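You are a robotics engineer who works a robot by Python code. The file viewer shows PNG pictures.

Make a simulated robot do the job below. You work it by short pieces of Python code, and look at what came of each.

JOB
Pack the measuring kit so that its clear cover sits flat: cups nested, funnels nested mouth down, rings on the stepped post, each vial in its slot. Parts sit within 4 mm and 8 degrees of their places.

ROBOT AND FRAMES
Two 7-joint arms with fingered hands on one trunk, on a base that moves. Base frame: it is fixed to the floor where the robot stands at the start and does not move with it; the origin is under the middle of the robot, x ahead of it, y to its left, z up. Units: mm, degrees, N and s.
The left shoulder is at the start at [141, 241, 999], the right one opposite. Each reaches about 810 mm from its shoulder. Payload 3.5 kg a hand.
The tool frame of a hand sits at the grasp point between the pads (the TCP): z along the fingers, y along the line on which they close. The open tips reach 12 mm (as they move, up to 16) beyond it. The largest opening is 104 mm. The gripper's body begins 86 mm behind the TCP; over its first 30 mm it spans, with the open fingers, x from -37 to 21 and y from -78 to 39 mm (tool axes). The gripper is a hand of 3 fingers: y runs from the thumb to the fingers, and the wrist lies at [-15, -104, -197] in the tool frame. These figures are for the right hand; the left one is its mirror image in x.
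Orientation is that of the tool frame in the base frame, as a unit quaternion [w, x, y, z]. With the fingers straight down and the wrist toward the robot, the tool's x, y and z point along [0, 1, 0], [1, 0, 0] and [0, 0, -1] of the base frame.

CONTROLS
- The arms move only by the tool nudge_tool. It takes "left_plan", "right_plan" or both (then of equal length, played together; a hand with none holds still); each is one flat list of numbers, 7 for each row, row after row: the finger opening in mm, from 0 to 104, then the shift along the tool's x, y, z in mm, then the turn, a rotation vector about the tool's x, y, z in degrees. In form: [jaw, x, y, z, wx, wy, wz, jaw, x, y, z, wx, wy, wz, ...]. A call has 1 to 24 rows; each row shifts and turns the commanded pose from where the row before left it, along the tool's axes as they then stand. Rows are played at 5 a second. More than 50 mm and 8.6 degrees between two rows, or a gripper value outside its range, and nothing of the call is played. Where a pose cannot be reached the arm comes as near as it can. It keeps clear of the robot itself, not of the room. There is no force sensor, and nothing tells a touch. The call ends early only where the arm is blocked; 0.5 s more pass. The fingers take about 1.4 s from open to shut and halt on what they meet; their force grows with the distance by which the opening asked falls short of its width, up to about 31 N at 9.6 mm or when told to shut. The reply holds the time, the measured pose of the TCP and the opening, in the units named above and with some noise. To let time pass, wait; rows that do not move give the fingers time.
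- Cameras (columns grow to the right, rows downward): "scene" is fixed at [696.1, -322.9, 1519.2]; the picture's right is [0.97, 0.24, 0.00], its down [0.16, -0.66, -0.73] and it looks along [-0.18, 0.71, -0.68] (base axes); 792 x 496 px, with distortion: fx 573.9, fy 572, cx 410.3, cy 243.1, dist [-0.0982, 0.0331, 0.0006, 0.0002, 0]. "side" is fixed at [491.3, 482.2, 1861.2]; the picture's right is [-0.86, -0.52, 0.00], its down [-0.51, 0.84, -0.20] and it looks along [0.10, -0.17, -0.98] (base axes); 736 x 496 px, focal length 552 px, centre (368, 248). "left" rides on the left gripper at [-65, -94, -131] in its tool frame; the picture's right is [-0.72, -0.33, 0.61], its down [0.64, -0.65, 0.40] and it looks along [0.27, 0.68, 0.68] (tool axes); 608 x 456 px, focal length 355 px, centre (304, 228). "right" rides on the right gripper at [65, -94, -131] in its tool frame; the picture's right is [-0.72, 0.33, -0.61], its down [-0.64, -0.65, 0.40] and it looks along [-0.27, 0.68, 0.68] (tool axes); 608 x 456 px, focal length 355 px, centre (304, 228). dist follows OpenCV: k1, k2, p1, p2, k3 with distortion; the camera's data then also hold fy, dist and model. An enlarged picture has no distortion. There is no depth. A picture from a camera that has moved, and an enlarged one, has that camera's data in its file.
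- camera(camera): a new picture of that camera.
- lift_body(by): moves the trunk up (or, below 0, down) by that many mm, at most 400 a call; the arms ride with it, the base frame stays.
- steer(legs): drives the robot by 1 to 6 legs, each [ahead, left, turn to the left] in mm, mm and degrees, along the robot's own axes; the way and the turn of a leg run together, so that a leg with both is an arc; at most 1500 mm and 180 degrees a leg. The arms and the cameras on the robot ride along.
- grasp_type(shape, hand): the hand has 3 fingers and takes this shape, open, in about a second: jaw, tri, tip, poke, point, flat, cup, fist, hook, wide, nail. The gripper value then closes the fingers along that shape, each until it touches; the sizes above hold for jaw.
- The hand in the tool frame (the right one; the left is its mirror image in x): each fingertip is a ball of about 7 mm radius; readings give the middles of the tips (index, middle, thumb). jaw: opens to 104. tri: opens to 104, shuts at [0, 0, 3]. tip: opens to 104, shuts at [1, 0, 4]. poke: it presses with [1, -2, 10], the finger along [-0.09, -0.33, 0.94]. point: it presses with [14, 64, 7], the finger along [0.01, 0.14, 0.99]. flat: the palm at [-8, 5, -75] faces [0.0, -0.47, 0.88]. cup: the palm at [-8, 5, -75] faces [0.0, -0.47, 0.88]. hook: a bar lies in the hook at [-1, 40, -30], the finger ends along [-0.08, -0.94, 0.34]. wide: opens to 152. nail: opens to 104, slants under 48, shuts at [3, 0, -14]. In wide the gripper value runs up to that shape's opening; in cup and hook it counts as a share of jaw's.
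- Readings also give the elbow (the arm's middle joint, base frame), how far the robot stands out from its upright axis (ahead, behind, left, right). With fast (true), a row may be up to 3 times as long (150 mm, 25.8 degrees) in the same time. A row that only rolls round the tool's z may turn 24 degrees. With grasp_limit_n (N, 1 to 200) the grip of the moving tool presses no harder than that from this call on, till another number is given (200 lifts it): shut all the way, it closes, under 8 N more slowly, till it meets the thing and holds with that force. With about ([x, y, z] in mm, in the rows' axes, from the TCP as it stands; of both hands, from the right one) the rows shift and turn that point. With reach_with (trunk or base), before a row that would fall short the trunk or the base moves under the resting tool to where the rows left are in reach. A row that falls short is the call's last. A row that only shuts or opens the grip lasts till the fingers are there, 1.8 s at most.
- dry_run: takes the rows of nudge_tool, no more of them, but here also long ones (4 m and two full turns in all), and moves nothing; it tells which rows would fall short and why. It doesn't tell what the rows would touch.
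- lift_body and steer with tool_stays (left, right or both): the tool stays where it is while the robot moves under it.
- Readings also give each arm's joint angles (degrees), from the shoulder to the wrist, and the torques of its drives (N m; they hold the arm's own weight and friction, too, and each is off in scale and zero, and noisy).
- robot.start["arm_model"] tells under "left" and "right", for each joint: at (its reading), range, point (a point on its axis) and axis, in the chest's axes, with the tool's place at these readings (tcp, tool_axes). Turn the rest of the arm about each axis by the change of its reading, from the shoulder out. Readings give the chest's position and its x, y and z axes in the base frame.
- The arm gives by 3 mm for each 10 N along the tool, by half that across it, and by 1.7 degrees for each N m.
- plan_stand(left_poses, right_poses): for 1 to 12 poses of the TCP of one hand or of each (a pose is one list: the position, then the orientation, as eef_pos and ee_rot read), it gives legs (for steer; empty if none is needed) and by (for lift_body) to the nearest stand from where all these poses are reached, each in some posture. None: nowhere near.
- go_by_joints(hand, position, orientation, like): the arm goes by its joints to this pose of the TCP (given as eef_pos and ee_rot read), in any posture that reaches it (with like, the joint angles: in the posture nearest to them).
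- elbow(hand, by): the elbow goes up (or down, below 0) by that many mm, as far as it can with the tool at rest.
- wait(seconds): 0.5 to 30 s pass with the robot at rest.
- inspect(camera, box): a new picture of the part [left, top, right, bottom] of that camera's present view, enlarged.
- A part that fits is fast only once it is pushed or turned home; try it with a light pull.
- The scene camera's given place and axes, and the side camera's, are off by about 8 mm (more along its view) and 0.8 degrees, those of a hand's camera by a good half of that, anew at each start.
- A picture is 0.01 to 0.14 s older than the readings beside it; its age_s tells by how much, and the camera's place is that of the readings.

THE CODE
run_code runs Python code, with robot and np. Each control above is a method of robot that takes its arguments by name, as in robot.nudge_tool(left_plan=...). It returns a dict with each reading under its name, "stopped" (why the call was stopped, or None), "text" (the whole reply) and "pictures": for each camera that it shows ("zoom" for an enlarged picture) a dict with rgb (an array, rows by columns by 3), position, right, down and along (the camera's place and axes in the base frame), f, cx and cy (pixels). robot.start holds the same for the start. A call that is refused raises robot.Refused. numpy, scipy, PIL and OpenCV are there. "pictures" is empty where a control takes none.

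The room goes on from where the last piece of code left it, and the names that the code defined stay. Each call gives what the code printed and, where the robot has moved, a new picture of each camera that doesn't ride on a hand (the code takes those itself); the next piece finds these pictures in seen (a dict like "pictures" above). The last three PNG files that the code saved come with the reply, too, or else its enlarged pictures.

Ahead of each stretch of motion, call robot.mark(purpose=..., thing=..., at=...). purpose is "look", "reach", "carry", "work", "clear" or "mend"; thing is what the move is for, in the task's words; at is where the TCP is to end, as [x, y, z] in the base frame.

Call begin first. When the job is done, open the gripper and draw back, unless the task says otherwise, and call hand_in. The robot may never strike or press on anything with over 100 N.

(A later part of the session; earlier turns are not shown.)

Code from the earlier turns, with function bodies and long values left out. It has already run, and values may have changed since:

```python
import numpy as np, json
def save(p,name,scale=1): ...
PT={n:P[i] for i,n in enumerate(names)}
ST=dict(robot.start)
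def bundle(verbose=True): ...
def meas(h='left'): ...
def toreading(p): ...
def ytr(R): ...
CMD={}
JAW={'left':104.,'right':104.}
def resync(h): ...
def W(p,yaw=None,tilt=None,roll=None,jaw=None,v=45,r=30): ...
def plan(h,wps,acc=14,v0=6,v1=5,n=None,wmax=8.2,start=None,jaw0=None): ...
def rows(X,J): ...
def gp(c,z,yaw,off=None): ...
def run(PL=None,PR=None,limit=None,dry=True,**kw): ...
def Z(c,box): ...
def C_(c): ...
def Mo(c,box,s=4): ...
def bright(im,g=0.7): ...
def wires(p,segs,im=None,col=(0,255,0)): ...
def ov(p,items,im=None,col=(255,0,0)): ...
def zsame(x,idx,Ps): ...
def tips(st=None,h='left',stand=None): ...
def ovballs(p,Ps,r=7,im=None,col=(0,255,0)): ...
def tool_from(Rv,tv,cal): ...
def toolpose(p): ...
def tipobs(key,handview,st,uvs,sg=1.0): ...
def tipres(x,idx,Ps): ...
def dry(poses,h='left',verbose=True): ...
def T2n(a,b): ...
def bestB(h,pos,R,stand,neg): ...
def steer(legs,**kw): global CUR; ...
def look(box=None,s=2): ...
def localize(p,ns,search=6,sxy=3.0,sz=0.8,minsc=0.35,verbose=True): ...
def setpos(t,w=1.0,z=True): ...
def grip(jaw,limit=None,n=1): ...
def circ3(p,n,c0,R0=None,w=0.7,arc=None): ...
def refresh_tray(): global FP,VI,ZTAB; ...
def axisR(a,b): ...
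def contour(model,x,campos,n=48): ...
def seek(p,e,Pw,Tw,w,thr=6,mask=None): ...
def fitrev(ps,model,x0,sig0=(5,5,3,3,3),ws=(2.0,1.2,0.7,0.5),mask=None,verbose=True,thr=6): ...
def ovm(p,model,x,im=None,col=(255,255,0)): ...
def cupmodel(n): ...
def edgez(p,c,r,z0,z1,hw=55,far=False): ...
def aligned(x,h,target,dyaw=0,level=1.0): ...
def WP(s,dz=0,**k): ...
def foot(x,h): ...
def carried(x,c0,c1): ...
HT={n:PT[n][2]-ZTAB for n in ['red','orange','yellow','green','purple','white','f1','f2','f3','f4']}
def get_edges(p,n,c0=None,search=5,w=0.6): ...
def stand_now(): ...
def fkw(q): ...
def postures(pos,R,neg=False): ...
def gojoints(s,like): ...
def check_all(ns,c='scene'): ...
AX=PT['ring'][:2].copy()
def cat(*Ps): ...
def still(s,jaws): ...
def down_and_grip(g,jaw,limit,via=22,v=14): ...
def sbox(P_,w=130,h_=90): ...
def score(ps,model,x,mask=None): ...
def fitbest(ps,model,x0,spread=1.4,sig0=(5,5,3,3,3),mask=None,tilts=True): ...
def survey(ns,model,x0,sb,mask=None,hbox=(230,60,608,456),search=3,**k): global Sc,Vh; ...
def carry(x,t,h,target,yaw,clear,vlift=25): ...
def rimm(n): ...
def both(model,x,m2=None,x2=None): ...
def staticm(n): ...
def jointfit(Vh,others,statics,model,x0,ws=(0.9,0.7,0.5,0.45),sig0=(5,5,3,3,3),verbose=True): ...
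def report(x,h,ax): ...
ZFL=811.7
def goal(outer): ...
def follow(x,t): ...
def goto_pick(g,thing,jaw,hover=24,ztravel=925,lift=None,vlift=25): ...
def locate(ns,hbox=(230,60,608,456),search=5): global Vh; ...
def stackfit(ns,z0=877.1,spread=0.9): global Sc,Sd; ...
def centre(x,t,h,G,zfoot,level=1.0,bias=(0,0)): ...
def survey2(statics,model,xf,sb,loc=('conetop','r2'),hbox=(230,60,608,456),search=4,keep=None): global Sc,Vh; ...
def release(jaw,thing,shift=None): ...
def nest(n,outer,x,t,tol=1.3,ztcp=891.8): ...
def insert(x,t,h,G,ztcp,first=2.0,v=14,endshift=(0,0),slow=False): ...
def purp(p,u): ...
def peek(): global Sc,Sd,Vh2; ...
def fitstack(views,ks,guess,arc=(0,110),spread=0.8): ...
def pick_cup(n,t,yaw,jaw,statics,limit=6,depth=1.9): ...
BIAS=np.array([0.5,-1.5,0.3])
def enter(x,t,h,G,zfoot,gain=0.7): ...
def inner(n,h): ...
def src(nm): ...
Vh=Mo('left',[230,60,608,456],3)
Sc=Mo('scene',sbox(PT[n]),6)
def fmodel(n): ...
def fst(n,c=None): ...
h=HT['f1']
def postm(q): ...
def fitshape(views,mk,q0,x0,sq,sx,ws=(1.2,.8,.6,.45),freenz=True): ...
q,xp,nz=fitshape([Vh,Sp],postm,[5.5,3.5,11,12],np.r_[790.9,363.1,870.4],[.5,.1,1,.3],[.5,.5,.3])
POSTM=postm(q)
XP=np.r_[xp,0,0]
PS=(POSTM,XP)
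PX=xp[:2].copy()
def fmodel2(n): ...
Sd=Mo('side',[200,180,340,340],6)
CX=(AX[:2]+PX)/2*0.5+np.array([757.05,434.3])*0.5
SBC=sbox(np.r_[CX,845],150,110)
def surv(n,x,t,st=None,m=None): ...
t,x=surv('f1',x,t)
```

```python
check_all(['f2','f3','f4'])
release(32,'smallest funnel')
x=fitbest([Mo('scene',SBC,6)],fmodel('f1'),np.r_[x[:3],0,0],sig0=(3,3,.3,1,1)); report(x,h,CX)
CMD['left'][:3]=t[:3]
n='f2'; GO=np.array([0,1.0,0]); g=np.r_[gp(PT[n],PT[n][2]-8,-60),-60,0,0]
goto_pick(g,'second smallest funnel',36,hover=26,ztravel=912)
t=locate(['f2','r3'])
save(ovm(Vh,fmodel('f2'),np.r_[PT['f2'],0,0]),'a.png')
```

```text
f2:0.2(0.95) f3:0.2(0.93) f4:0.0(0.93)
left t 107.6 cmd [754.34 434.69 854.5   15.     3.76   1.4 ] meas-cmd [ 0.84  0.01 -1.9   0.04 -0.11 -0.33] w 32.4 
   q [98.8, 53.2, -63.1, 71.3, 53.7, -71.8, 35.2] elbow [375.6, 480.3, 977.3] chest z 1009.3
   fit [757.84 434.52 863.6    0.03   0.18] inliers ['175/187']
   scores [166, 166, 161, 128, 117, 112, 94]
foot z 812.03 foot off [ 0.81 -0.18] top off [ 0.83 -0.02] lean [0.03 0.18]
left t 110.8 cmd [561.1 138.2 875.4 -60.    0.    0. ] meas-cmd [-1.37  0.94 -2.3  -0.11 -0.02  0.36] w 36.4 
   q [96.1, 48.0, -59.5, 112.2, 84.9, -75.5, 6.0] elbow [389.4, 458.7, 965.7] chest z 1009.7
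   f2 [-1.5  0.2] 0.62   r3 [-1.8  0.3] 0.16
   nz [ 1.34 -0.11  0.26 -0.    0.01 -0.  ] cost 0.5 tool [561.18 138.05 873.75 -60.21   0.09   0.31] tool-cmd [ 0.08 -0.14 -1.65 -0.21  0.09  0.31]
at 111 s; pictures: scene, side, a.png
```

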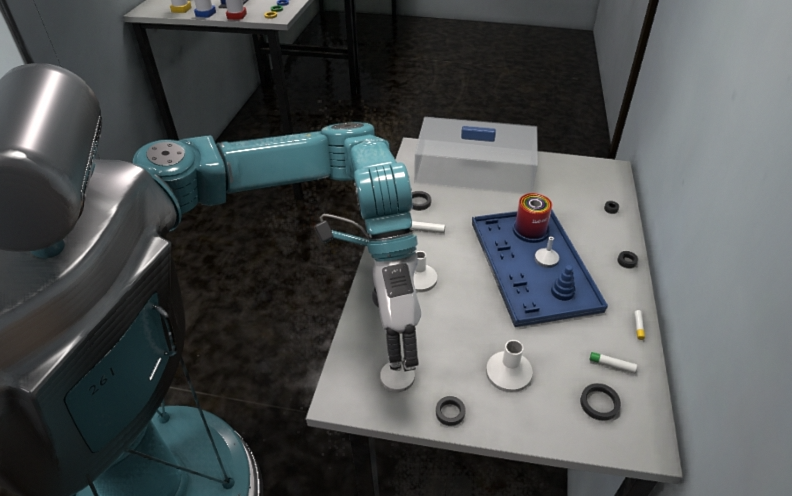

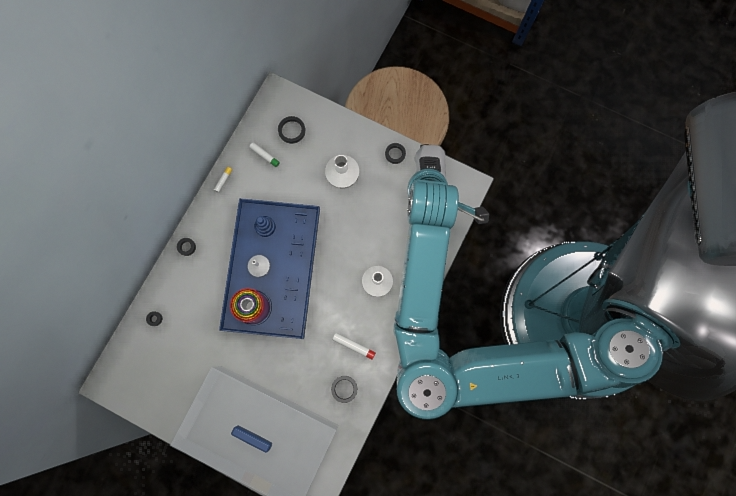

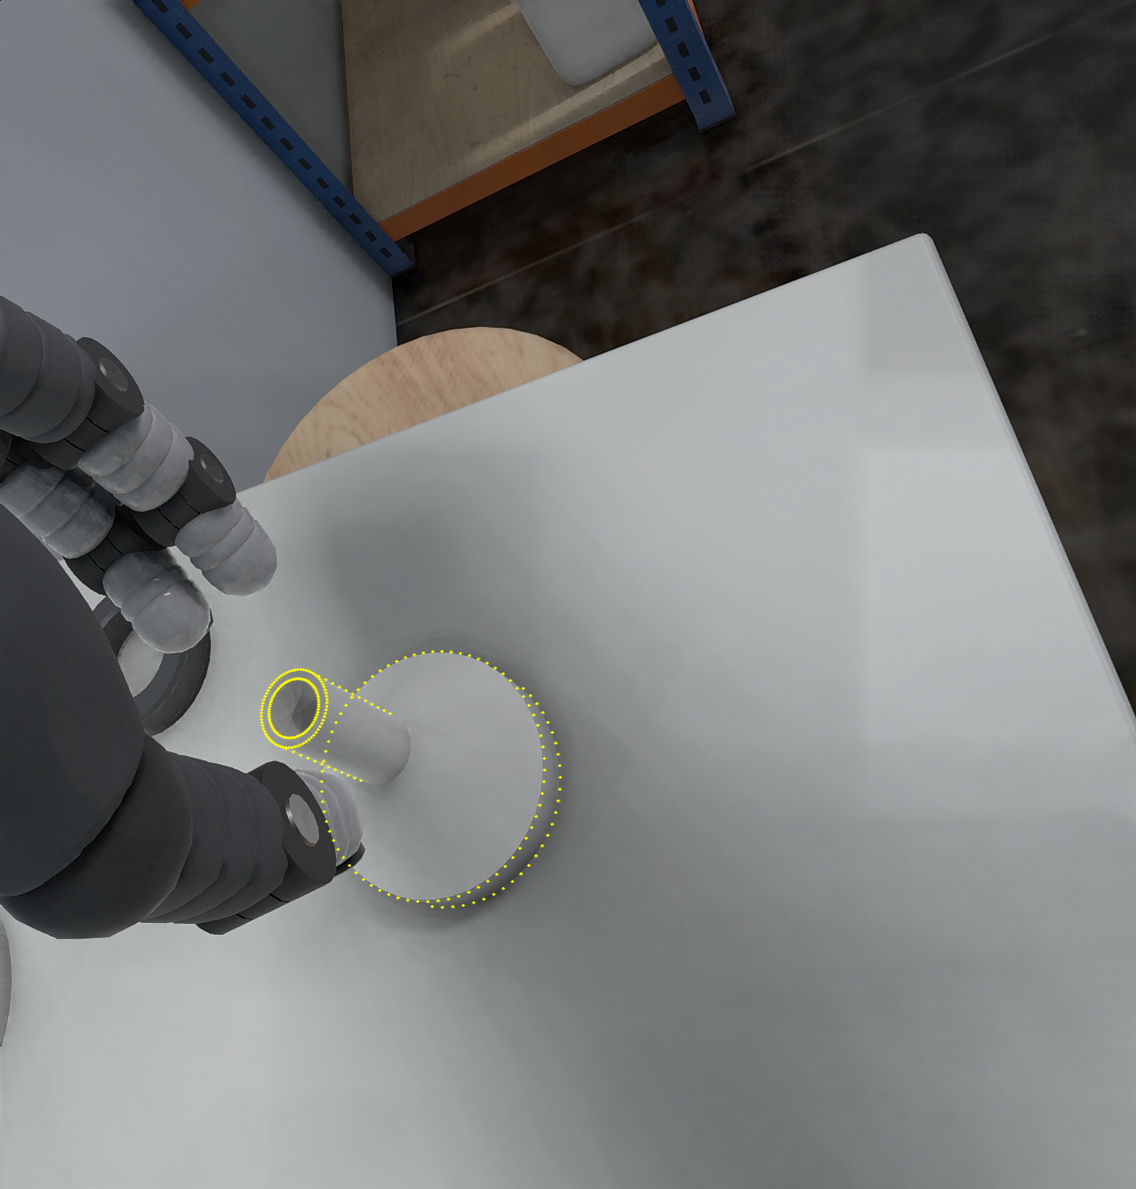

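```python
t,_,_=jointfit(Vh,[],[fst('f2')],None,np.zeros(5))
CMD['left'][:3]=t[:3]
PL=plan('left',[WP(g,v=10)],v0=5,v1=3)
run(cat(PL,still(PL[0][-1],[36,0])),limit=5)
print(ST['left_fingertips'])
h=HT[n]
def fitheld(n,x0,t=None):
    global Vh,Sc
    Vh=Mo('left',[230,60,608,456],3); Sc=Mo('scene',sbox(x0[:3]-[0,0,25]),6)
    Vh['nz']=np.zeros(6); p_,R_=toolpose(Vh); Vh['nz'][:3]=CMD['left'][:3]-p_
    x=fitbest([Sc],fmodel2(n),x0,sig0=(3,3,.3,1,1))
    t,x,_=jointfit(Vh,[Sc],[],fmodel(n),x,ws=(1.8,1.2,.8,.6,.45),sig0=(3,3,.5,2,2)); return t,x
t,x=fitheld(n,np.r_[PT[n],0,0]); both(fmodel(n),x)
```

```text
joint nz [ 0.23  0.56  1.48 -0.05  0.07  0.01] x [0. 0. 0. 0. 0.] inl ['181/187'] score 167 
   tool [560.2  138.59 875.13 -60.21   0.16   0.33] tool-cmd [-0.89  0.4  -0.28 -0.21  0.16  0.33] in tool [-560.03 -160.51  871.48]
left t 113.4 cmd [561.1 138.2 849.4 -60.    0.    0. ] meas-cmd [ 1.03 -0.17 -1.2  -0.11 -0.02  0.36] w 5.9 
   q [94.8, 49.0, -62.3, 112.7, 83.2, -72.0, 5.6] elbow [386.9, 462.4, 957.1] chest z 1007.1
[[-8.7, 7.2, 3.9], [9.2, 9.0, 3.4], [-0.2, -14.7, 2.6]]
   fit [561.83 137.46 858.83   0.29  -0.13] inliers ['43/67']
   scores [40, 39, 38, 37, 36, 35, 28]
   joint nz [-2.31  1.35  0.57 -0.01  0.    0.01] x [560.74 137.75 858.73  -0.5   -1.42] inl ['134/187', '89/187'] score 192 
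   tool [559.77 138.45 849.32 -60.22   0.11   0.32] tool-cmd [-1.33  0.26 -0.09 -0.22  0.11  0.32] in tool [ 0.54  1.11 -9.41]
at 113 s; pictures: scene, side, a.png, b.png
```

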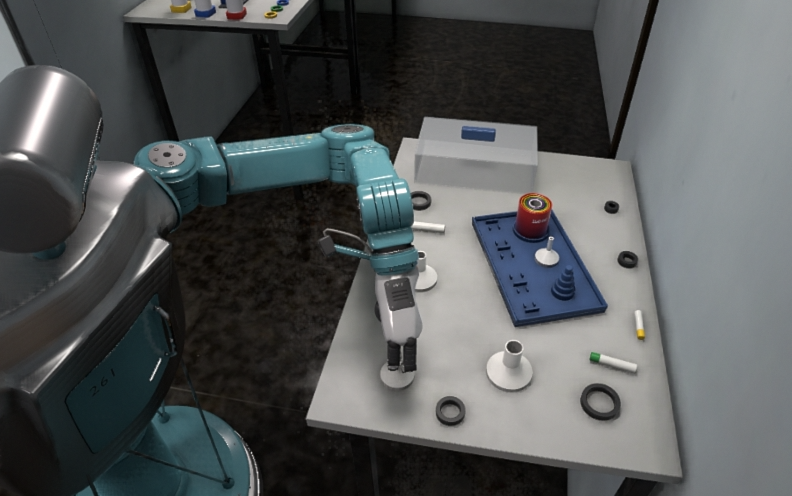

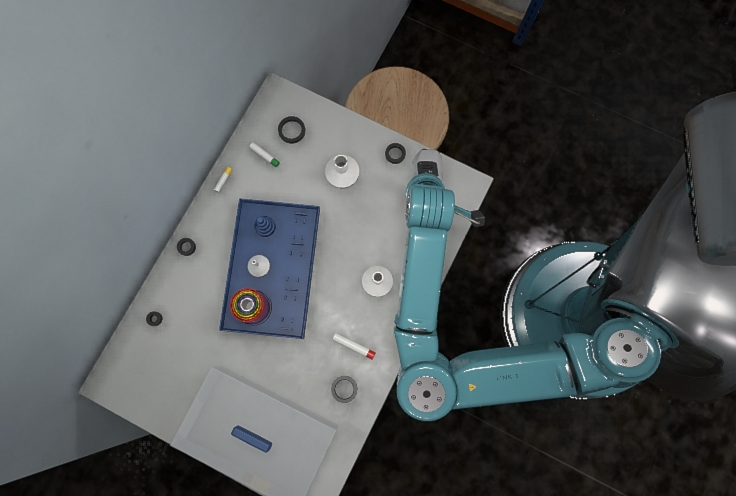

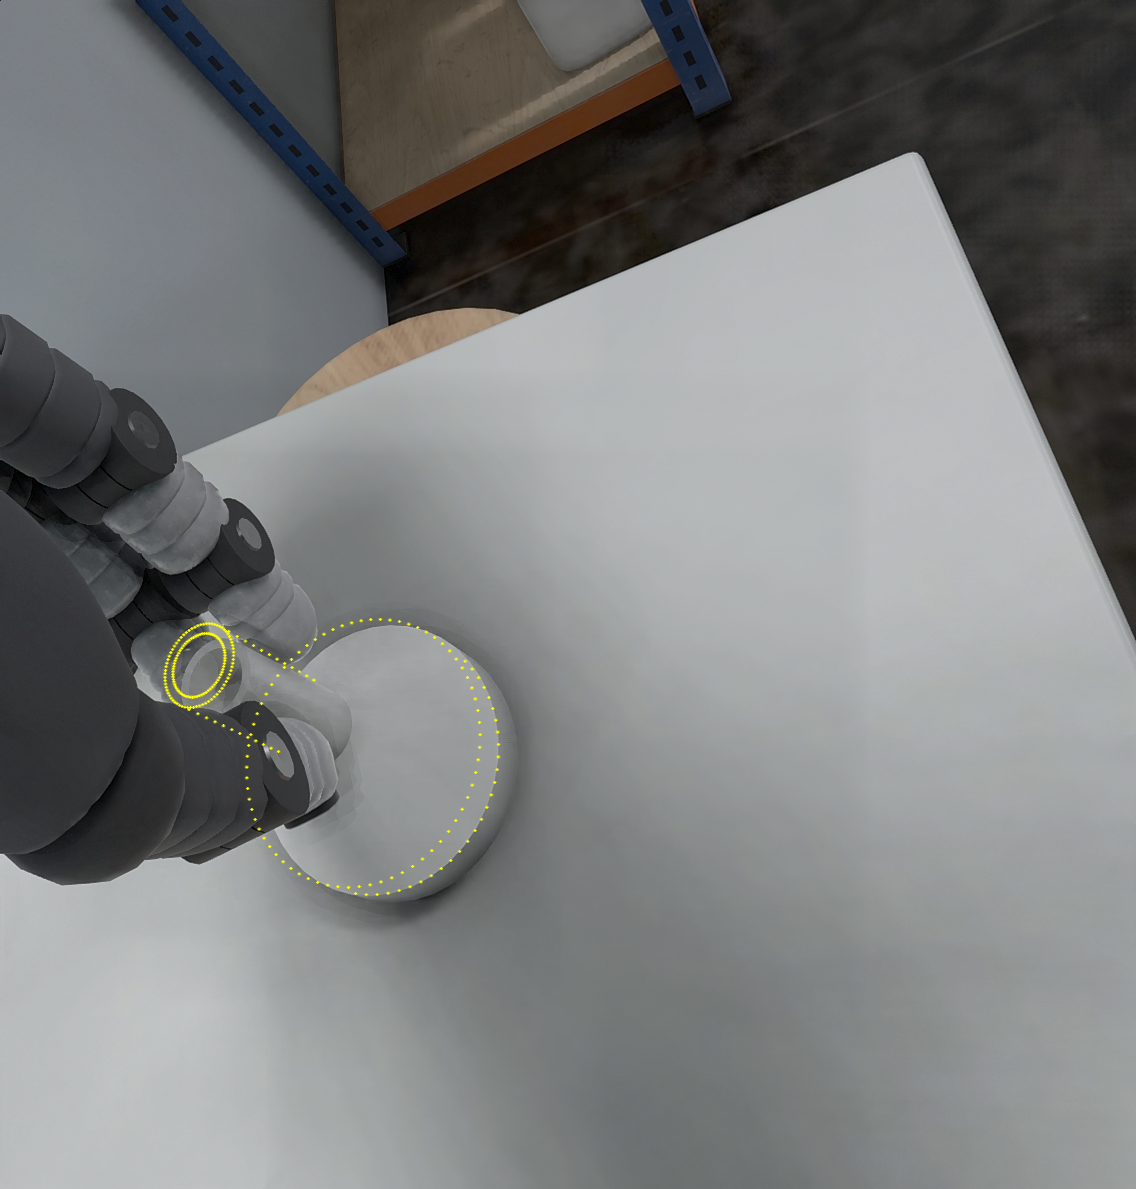

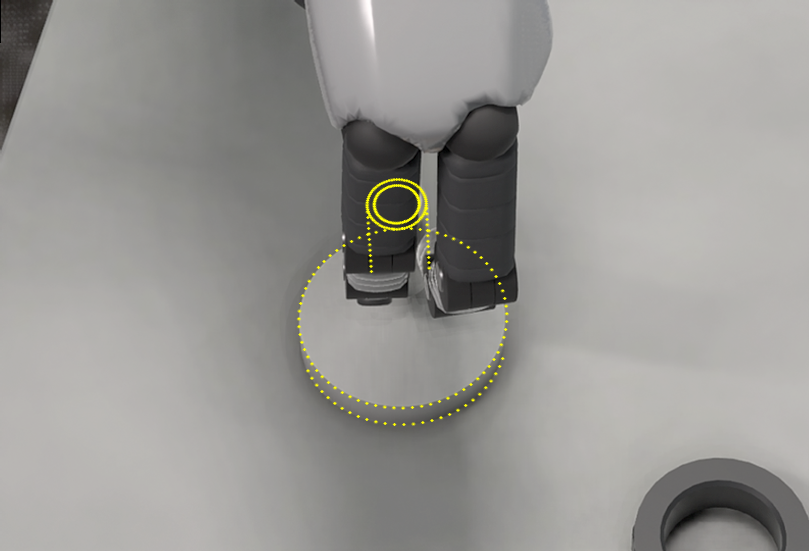

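```python
def multifit(ps,model,x0,spread=2.5,sig0=(4,4,2,3,3),zs=(0,)):
    R_=[]
    for dx in(-1,0,1):
        for dy in(-1,0,1):
            for dz in zs:
                s=np.array(x0,float)+[dx*spread,dy*spread,dz,0,0]
                x=fitrev(ps,model,s,sig0,ws=(1.4,0.9,0.6,0.45),verbose=False); R_.append((score(ps,model,x),x))
    R_.sort(key=lambda a:-a[0]); print('   scores',[round(r[0]) for r in R_[:6]],R_[0][1]); return R_[0][1]
def fitheld(n,x0,new=True,m=None):
    global Vh,Sc
    m=m or fmodel(n)
    if new: Vh=Mo('left',[230,60,608,456],3); Sc=Mo('scene',sbox(x0[:3]-[0,0,25]),6)
    Vh['nz']=np.zeros(6); p_,R_=toolpose(Vh); Vh['nz'][:3]=CMD['left'][:3]-p_
    xh=multifit([Vh],m,x0,sig0=(4,4,.7,2,2))
    xs=multifit([Sc],m,np.r_[x0[:3],xh[3:]],spread=1.5,sig0=(3,3,.3,.5,.5))
    Vh['nz'][:3]+=xs[:3]-xh[:3]
    t,x,_=jointfit(Vh,[Sc],[],m,xs,ws=(1.0,.8,.6,.45),sig0=(3,3,.5,2,2)); return t,x
t,x=fitheld(n,np.r_[PT[n],0,0],new=False); both(fmodel(n),x)
```

```text
scores [152, 115, 113, 112, 111, 109] [560.   139.8  856.91   0.15  -0.16]
   scores [83, 82, 76, 75, 71, 70] [560.4  139.61 857.35  -0.48  -0.13]
   joint nz [-0.16  1.01  0.72 -0.01  0.02  0.  ] x [560.73 139.81 857.14   0.03  -0.09] inl ['163/187', '90/187'] score 228 
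   tool [561.96 138.13 849.49 -60.22   0.11   0.34] tool-cmd [ 0.86 -0.07  0.09 -0.22  0.11  0.34] in tool [-0.19 -2.06 -7.65]
at 113 s; pictures: a.png, b.png
```

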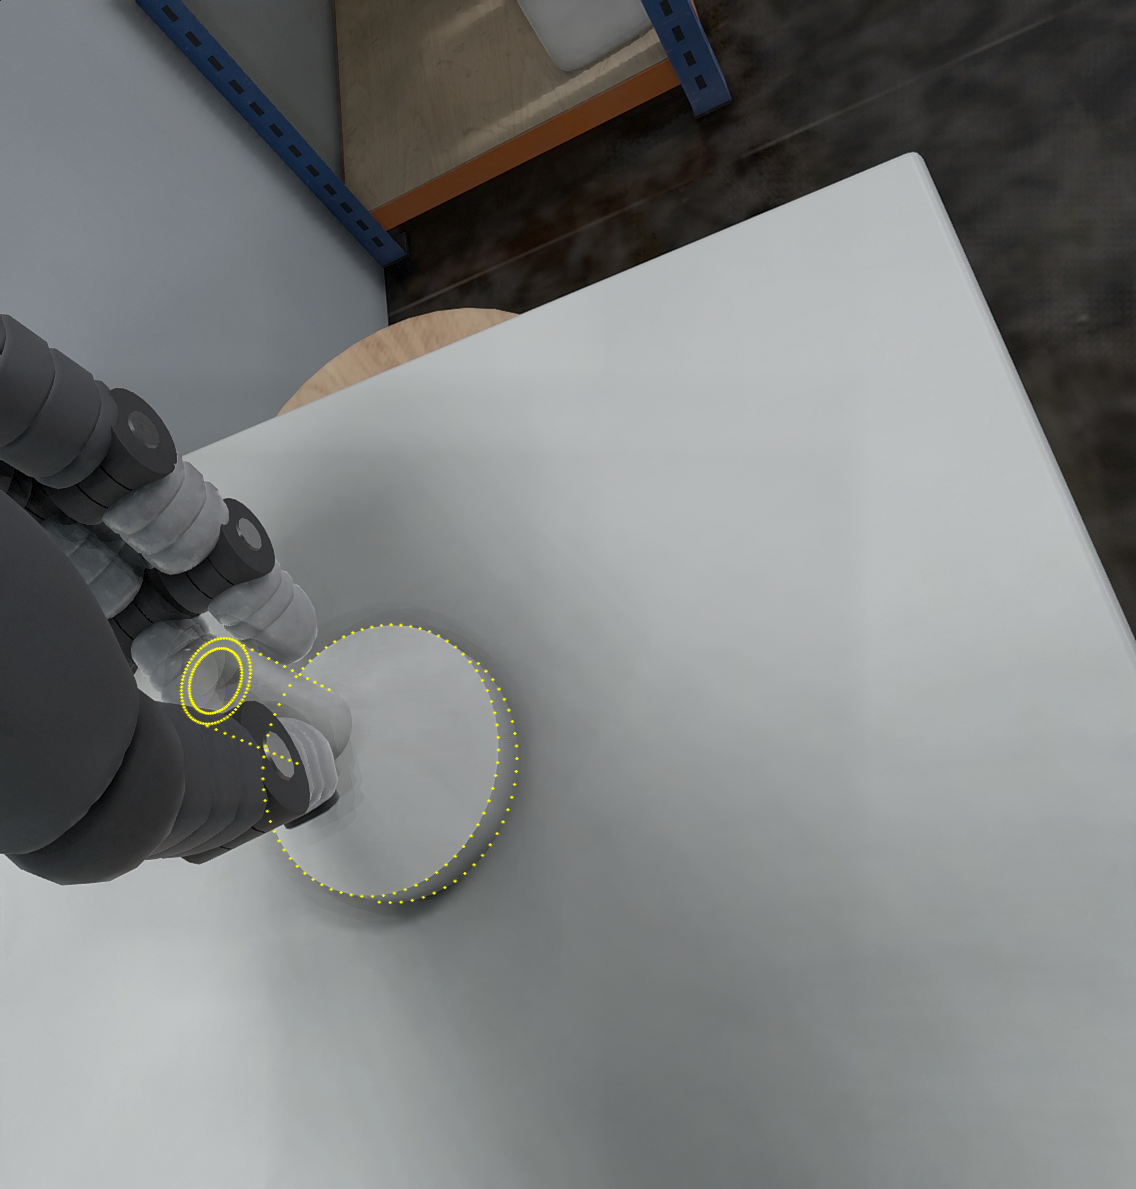

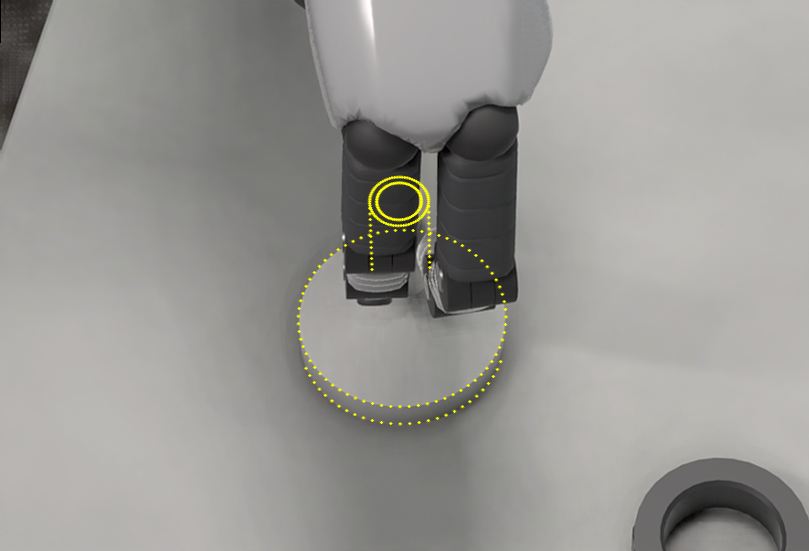

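```python
G=np.array([757.45,434.5])
robot.mark(purpose='carry',thing='second smallest funnel',at=list(toreading([G[0],G[1],ZFL+h-8])))
xf=carry(x,t,h,np.r_[G,845.5]+BIAS,15,882)
print(ST['left_fingertips'])
def arrive(n,xf,m=None,st=None,sb=None):
    global Vh,Sc
    m=m or fmodel(n); st=st or ['r2',PS]
    Vh=Mo('left',[230,60,608,456],3); Sc=Mo('scene',sb or SBC,6)
    t=localize(Vh,['r2'],search=5,minsc=.3,sxy=2.5,verbose=False)
    t,_,_=jointfit(Vh,[],st,None,np.zeros(5),ws=(1.4,.9,.6,.45),verbose=False)
    x=multifit([Vh,Sc],m,xf(t),spread=1.8)
    t,x,_=jointfit(Vh,[Sc],st,m,x,verbose=False); t,x,_=jointfit(Vh,[Sc],st,m,x)
    return t,x
SBC=sbox(np.r_[CX,860],150,130)
t,x=arrive(n,xf); report(x,h,G); both(fmodel(n),x,POSTM,XP)
```

```text
left t 117.0 cmd [759.91 433.76 893.73  15.     0.1   -0.02] meas-cmd [ 1.08  1.33  0.27 -0.17  0.14 -0.1 ] w 5.8 
   q [106.8, 49.1, -63.9, 62.2, 58.5, -77.2, 28.9] elbow [391.1, 464.1, 1000.6] chest z 1007.5
[[-8.5, 5.9, 4.7], [8.9, 8.2, 2.9], [0.2, -13.3, 2.6]]
   scores [291, 234, 231, 219, 205, 200] [758.54 433.71 902.64   2.32  -1.62]
   joint nz [-2.26 -0.54  0.95 -0.03 -0.03  0.13] x [758.49 433.76 902.55   2.33  -1.55] inl ['38/38', '202/205', '161/187', '170/187'] score 531 
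   tool [758.65 434.18 894.49  14.81   0.36  -0.14] tool-cmd [-1.26  0.42  0.76 -0.19  0.27 -0.13] in tool [-0.38 -0.21 -8.06]
foot z 847.04 foot off [-1.22  0.76] top off [ 1.04 -0.74] lean [ 2.33 -1.55]
at 117 s; pictures: scene, side, a.png, b.png
```

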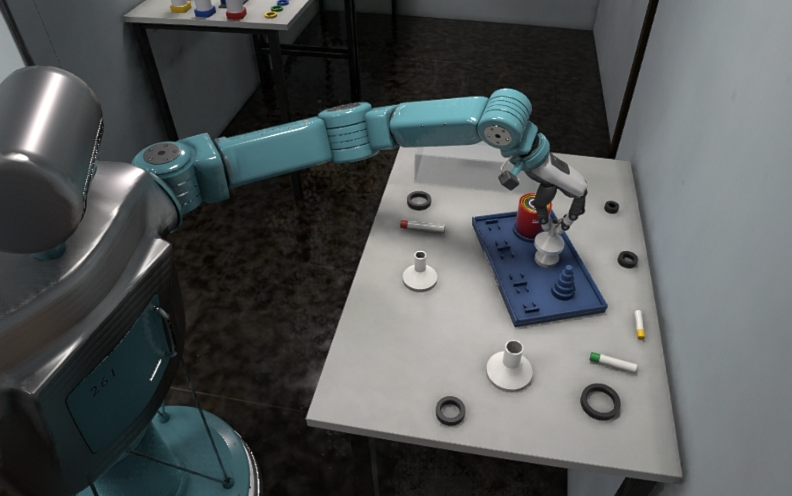

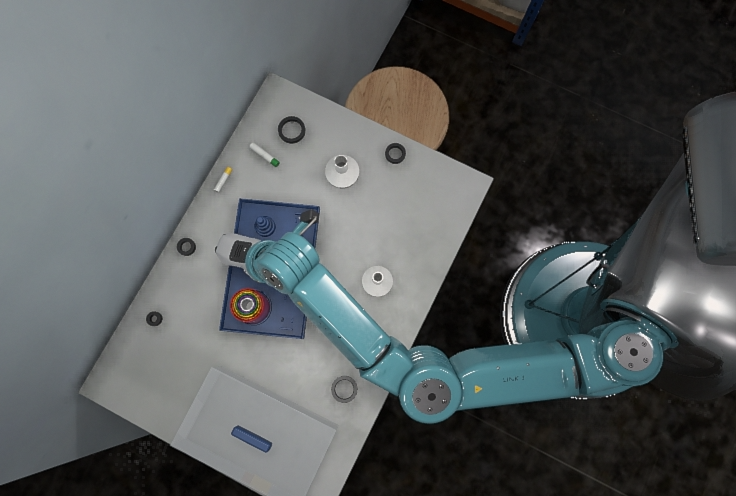

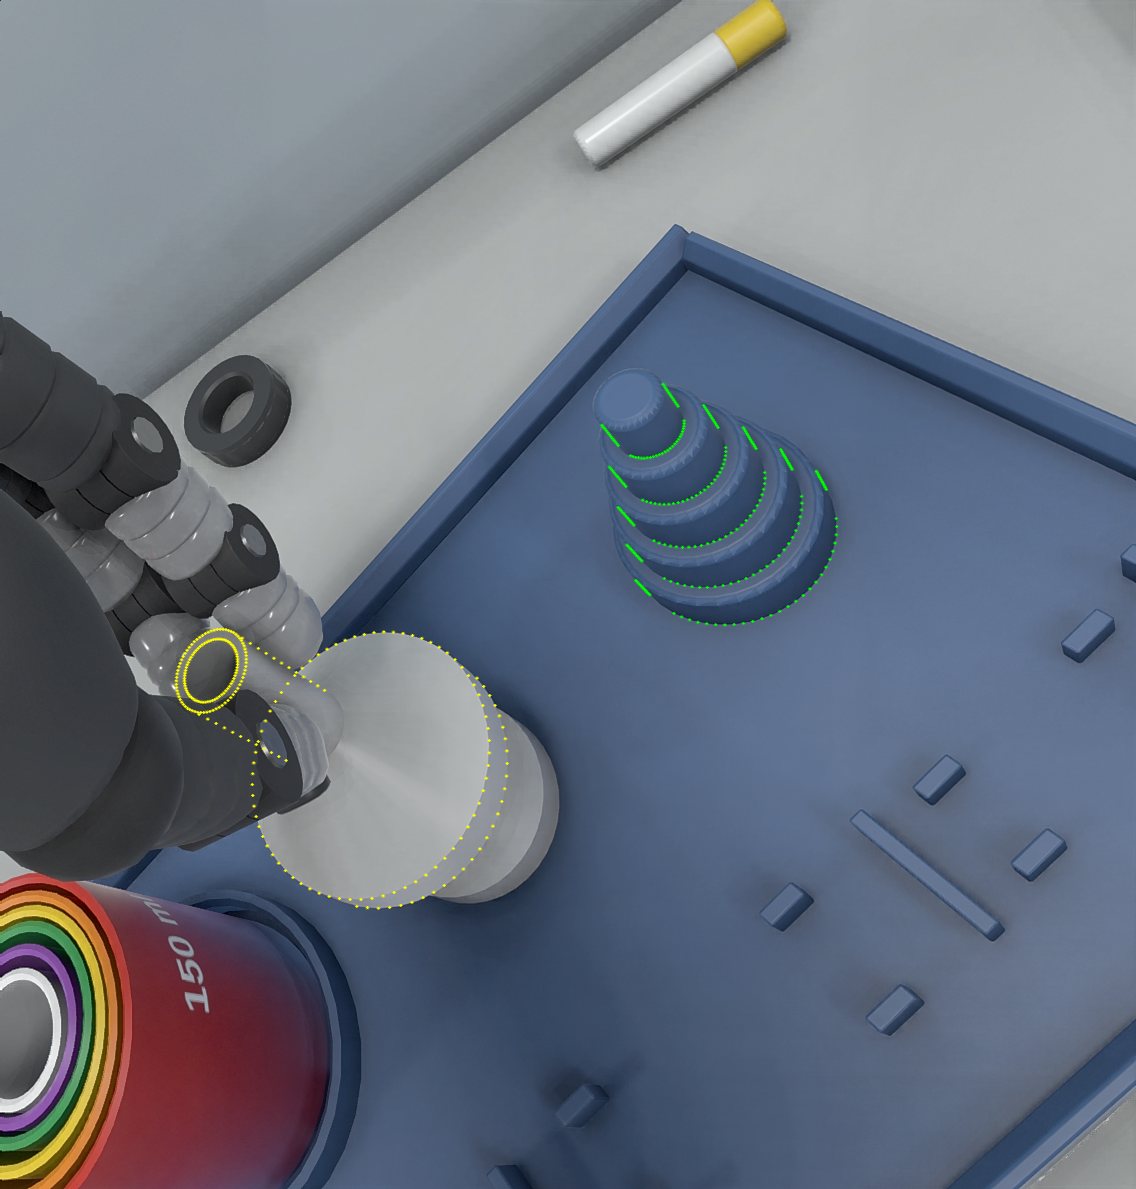

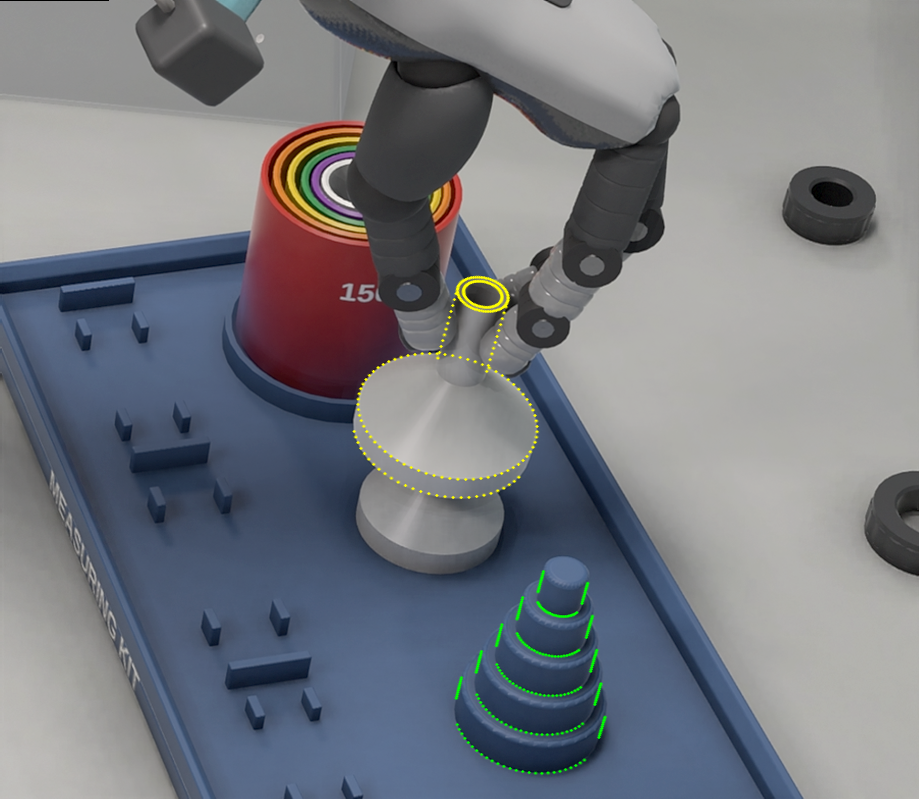

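```python
centre(x,t,h,G,836,level=1.0)
t,x=arrive(n,follow(x,t)); report(x,h,G); both(fmodel(n),x)
```

```text
left t 118.1 cmd [757.94 434.7  883.52  15.01   1.95  -2.12] meas-cmd [ 2.25  0.09 -1.82 -0.14 -0.02 -0.01] w 5.8 
   q [104.0, 51.4, -63.0, 65.4, 58.8, -74.1, 31.0] elbow [382.5, 473.7, 992.7] chest z 1007.5
   scores [297, 297, 297, 230, 219, 216] [758.63 434.34 892.41   0.6   -0.15]
   joint nz [-0.84  0.03  0.96  0.01 -0.07  0.09] x [758.6  434.41 892.29   0.62  -0.1 ] inl ['36/38', '200/205', '161/187', '169/187'] score 527 
   tool [758.94 434.8  884.12  14.85   1.95  -2.13] tool-cmd [ 1.    0.1   0.6  -0.16  0.   -0.02] in tool [-0.59 -0.15 -8.16]
foot z 836.72 foot off [0.55 0.01] top off [ 1.15 -0.09] lean [ 0.62 -0.1 ]
at 118 s; pictures: scene, side, a.png, b.png
```

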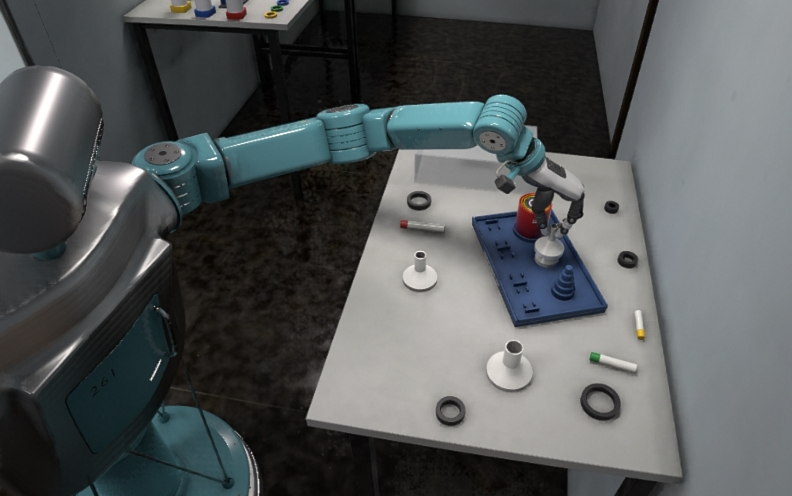

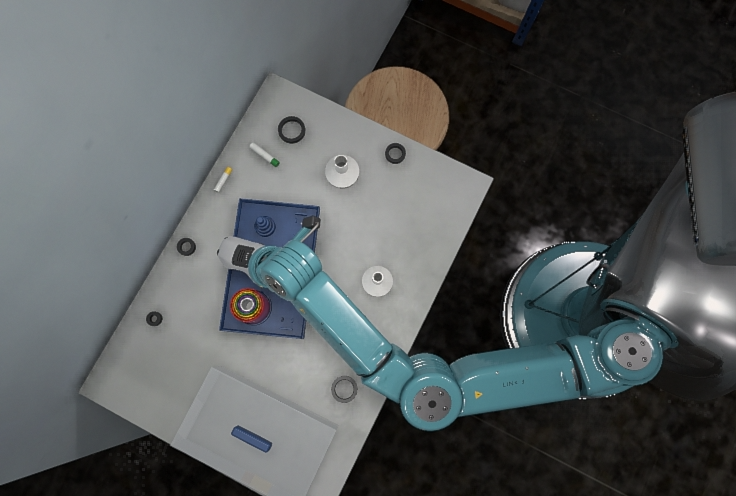

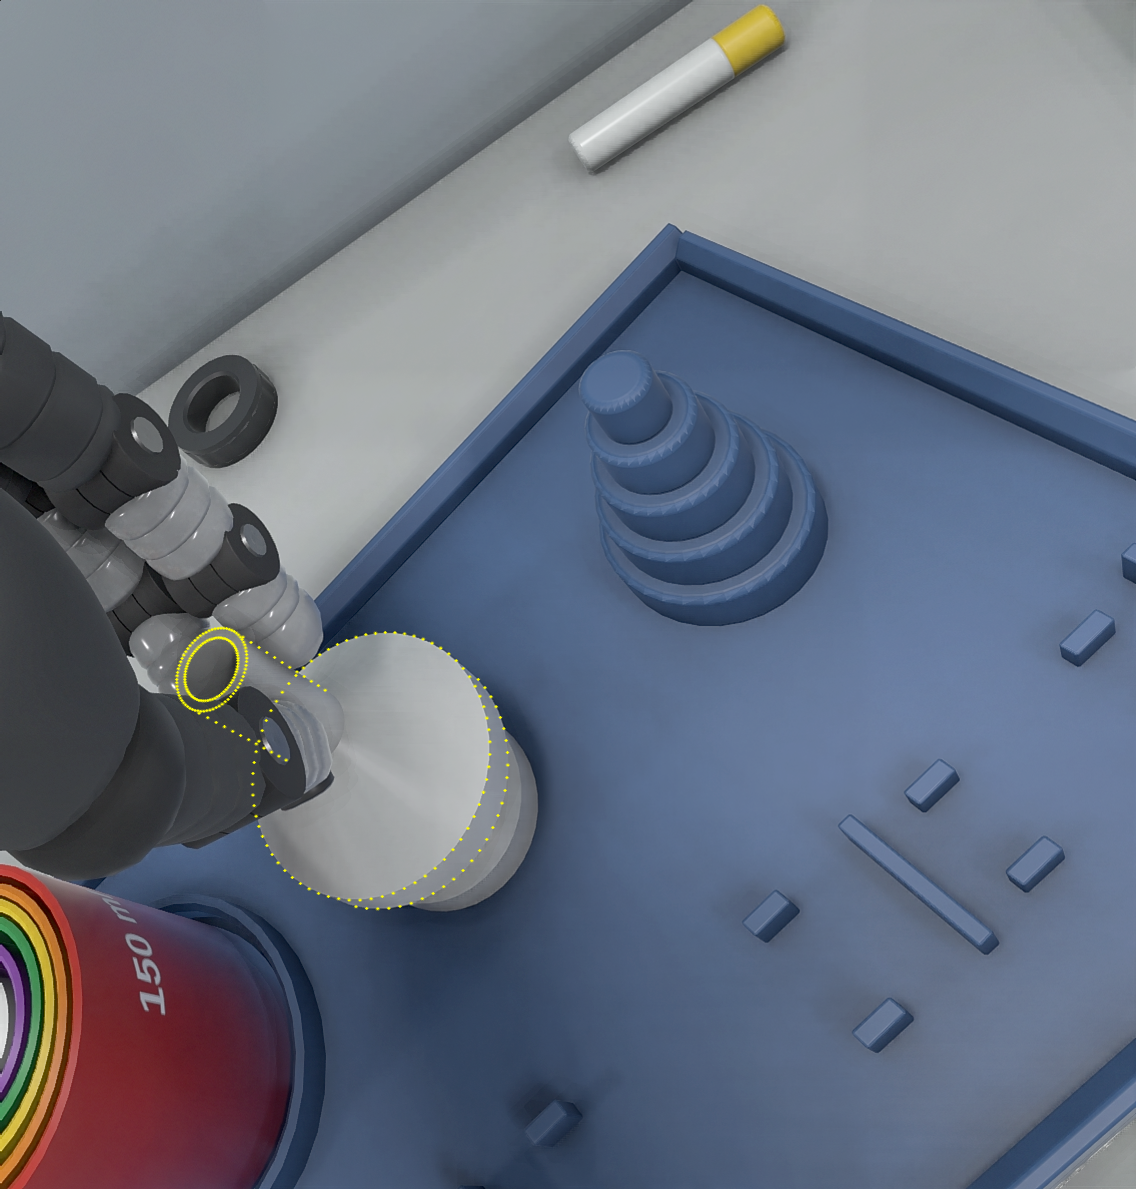

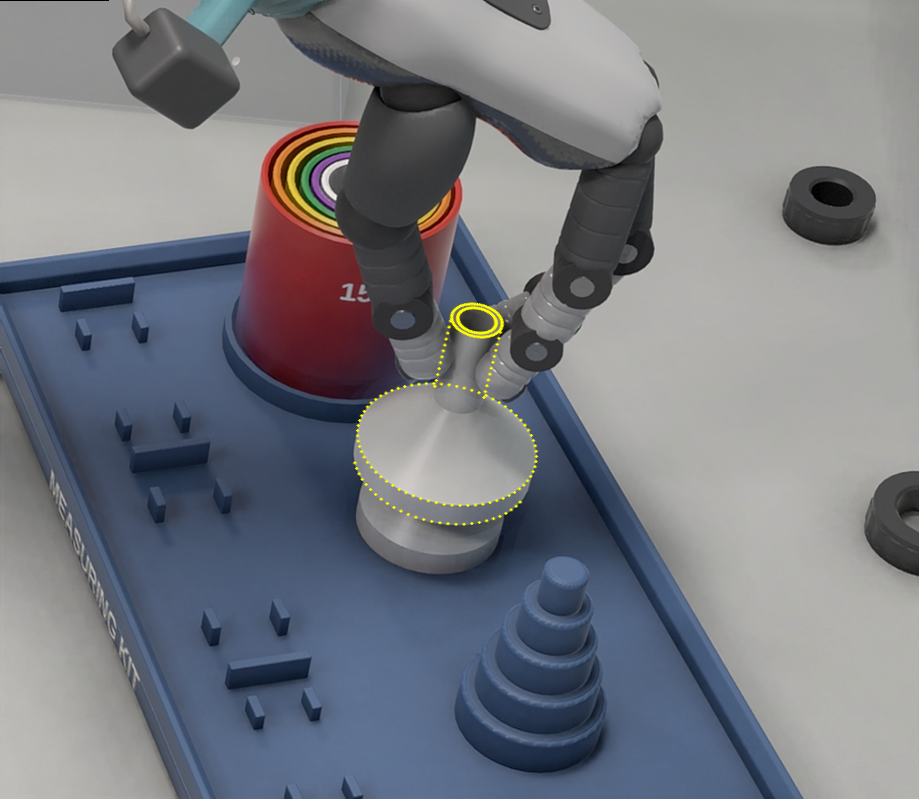

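```python
def lower(x,t,h,G,zfoot,level=0.7,gain=0.7,v=6):
    CMD['left'][:3]=t[:3]; f=foot(x,h); tg=f[:2]+gain*(G-f[:2]); g=aligned(x,h,[tg[0],tg[1],zfoot],level=level)
    a_=g.copy(); a_[2]=CMD['left'][2]-1.5; P1=(np.array([CMD['left'],a_]),[JAW['left']])
    return run(cat(P1,plan('left',[WP(g,v=v)],v0=3,v1=2,start=a_)))
lower(x,t,h,G,812.0)
t,x=arrive(n,follow(x,t)); report(x,h,G); both(fmodel(n),x)
```

```text
left t 119.8 cmd [758.2  434.85 859.41  15.01   2.35  -2.3 ] meas-cmd [ 0.59  0.55 -1.11 -0.14 -0.01  0.19] w 5.9 
   q [100.4, 52.8, -62.9, 67.9, 57.9, -71.1, 33.0] elbow [377.9, 479.0, 980.4] chest z 1007.5
   scores [295, 294, 234, 229, 228, 226] [757.61 434.19 867.02   0.12   0.11]
   joint nz [-0.87 -1.02  1.16 -0.01 -0.09  0.13] x [757.59 434.34 866.86   0.13   0.21] inl ['38/38', '198/205', '167/187', '169/187'] score 530 
   tool [758.07 434.71 858.5   14.82   2.56  -2.11] tool-cmd [-0.12 -0.13 -0.91 -0.19  0.21  0.19] in tool [-0.55 -0.19 -8.36]
foot z 811.28 foot off [ 0.01 -0.37] top off [ 0.14 -0.16] lean [0.13 0.21]
at 120 s; pictures: scene, side, a.png, b.png
```

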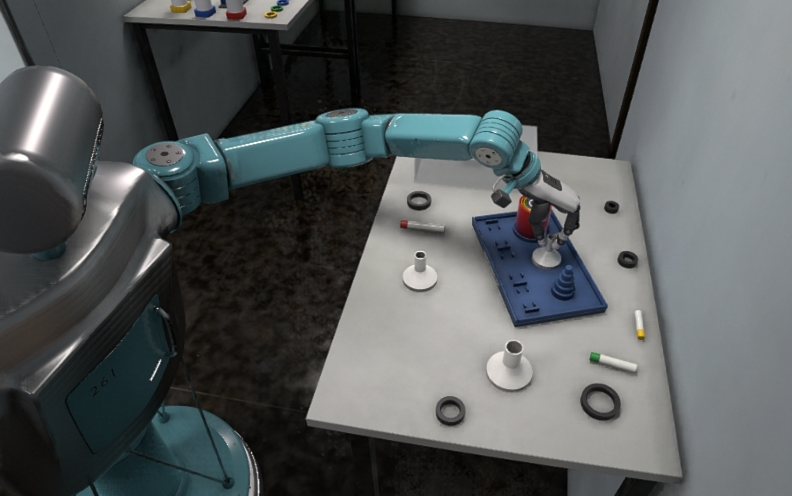

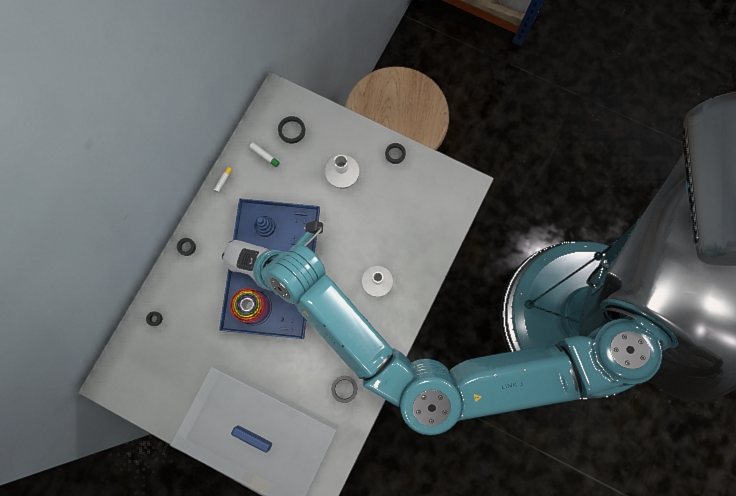

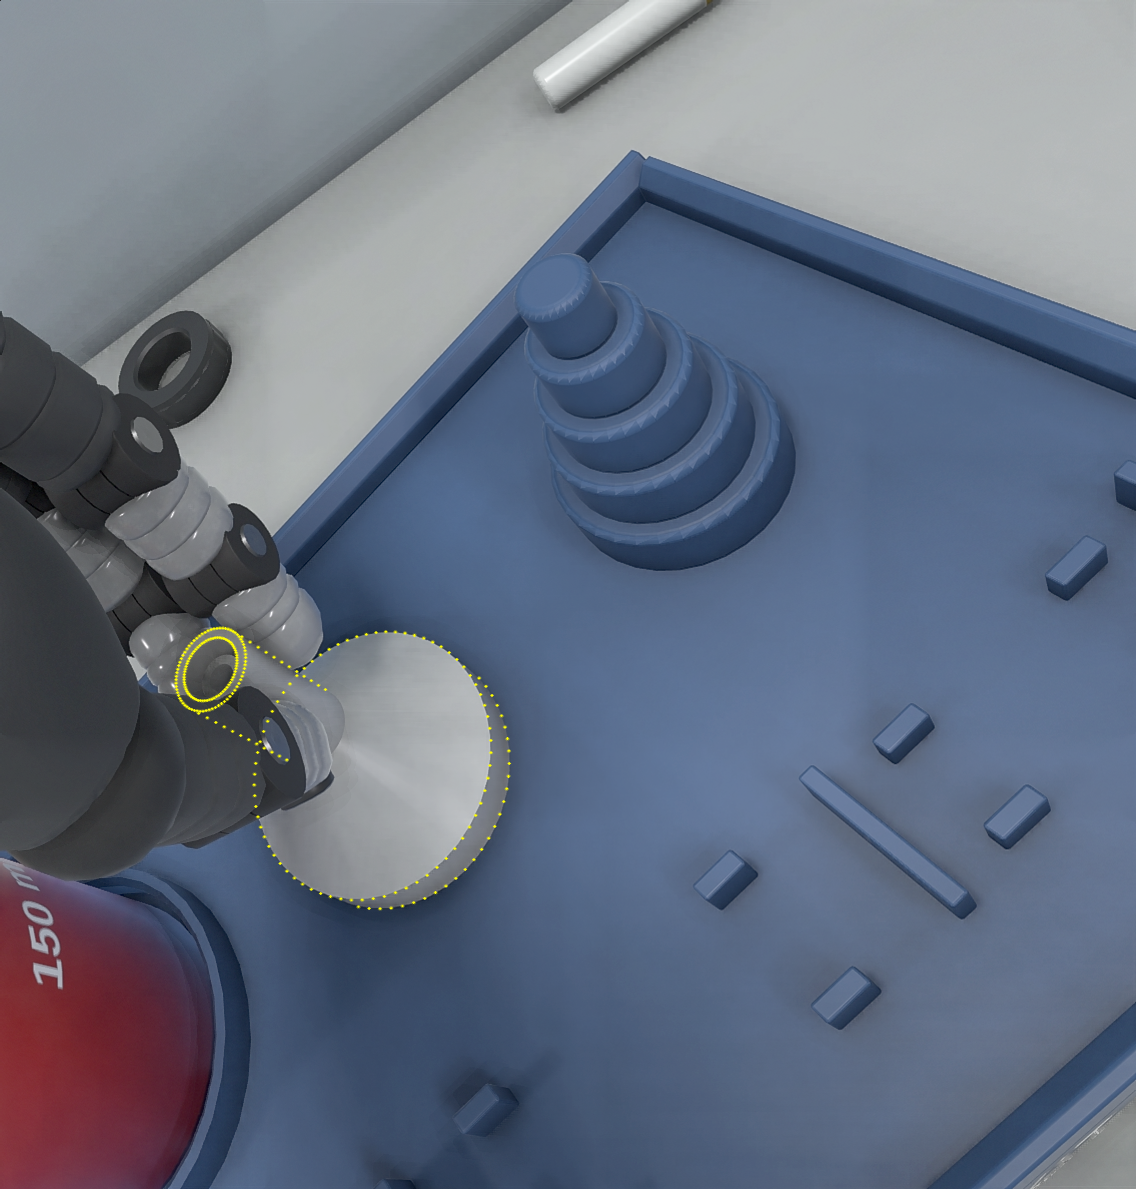

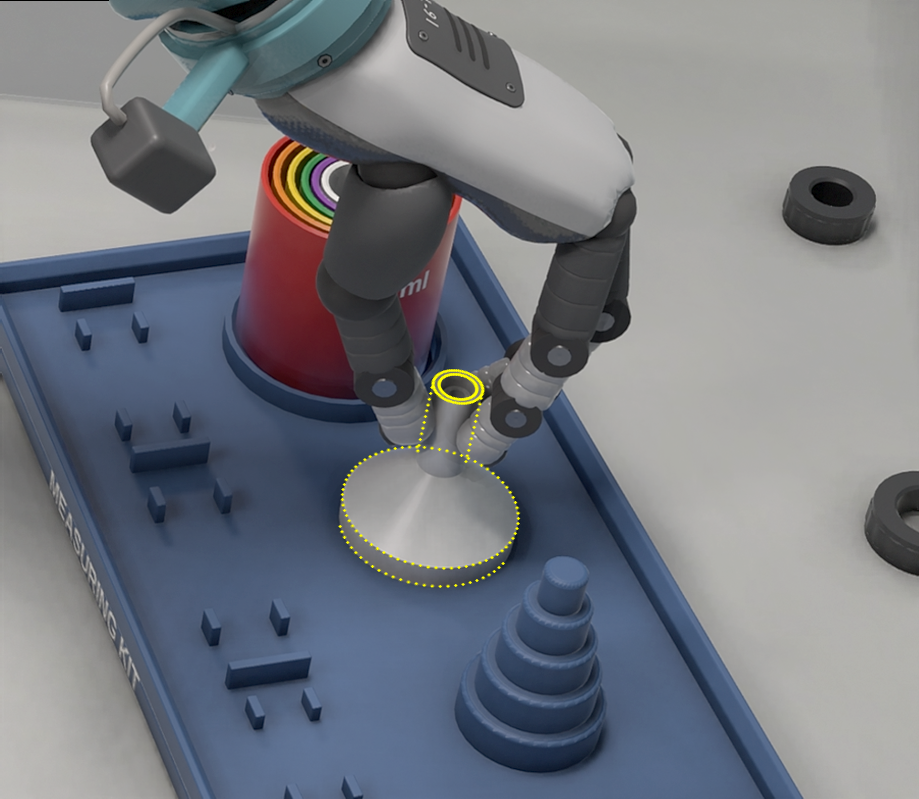

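```python
check_all(['f3','f4'])
release(38,'second smallest funnel')
x=fitbest([Mo('scene',SBC,6)],fmodel(n),np.r_[x[:3],0,0],sig0=(3,3,.3,1,1)); report(x,h,CX); FIN={'f2':x.copy()}
CMD['left'][:3]=t[:3]
n='f3'; h=HT[n]; GO=np.array([-0.2,-0.5,0]); g=np.r_[gp(PT[n],PT[n][2]-9,-45),-45,0,0]
goto_pick(g,'third funnel',42,hover=27,ztravel=914)
t=locate(['f3','f4','r3'])
t,_,_=jointfit(Vh,[],[fst('f3')],None,np.zeros(5))
save(ovm(Vh,fmodel(n),np.r_[PT[n],0,0]),'a.png')
```

```text
f3:0.2(0.92) f4:0.0(0.93)
left t 121.1 cmd [758.2  434.85 859.41  15.01   2.35  -2.3 ] meas-cmd [ 0.59  0.85 -1.51 -0.14 -0.01  0.19] w 36.4 
   q [100.4, 52.8, -62.9, 67.9, 57.9, -71.1, 33.0] elbow [377.9, 479.0, 980.4] chest z 1007.5
   fit [757.09 435.57 866.82   0.08   0.31] inliers ['180/187']
   scores [167, 167, 167, 166, 121, 119, 97]
foot z 811.25 foot off [-0.    0.73] top off [0.07 1.03] lean [0.08 0.31]
left t 123.9 cmd [547.7  341.28 879.36 -45.     0.     0.  ] meas-cmd [ 0.88  0.48  0.04 -0.2   0.04  0.11] w 40.4 
   q [90.8, 81.2, -54.2, 112.8, 99.6, -69.9, -9.0] elbow [252.4, 558.4, 995.1] chest z 1007.6
   f3 [0.5 0.3] 0.69   f4 [0.7 0.3] 0.37   r3 [0.8 0.3] 0.49
   nz [-0.59 -0.33  0.15  0.01 -0.01 -0.04] cost 3.6 tool [548.29 340.46 880.54 -45.18   0.33   0.12] tool-cmd [ 0.58 -0.82  1.18 -0.18  0.33  0.12]
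   joint nz [-0.83 -0.29  0.15 -0.01  0.05 -0.02] x [0. 0. 0. 0. 0.] inl ['176/187'] score 165 
   tool [548.2  340.5  880.67 -45.15   0.39   0.15] tool-cmd [ 0.5  -0.78  1.31 -0.15  0.39  0.15] in tool [-631.04 -151.22  878.04]
at 124 s; pictures: scene, side, a.png
```

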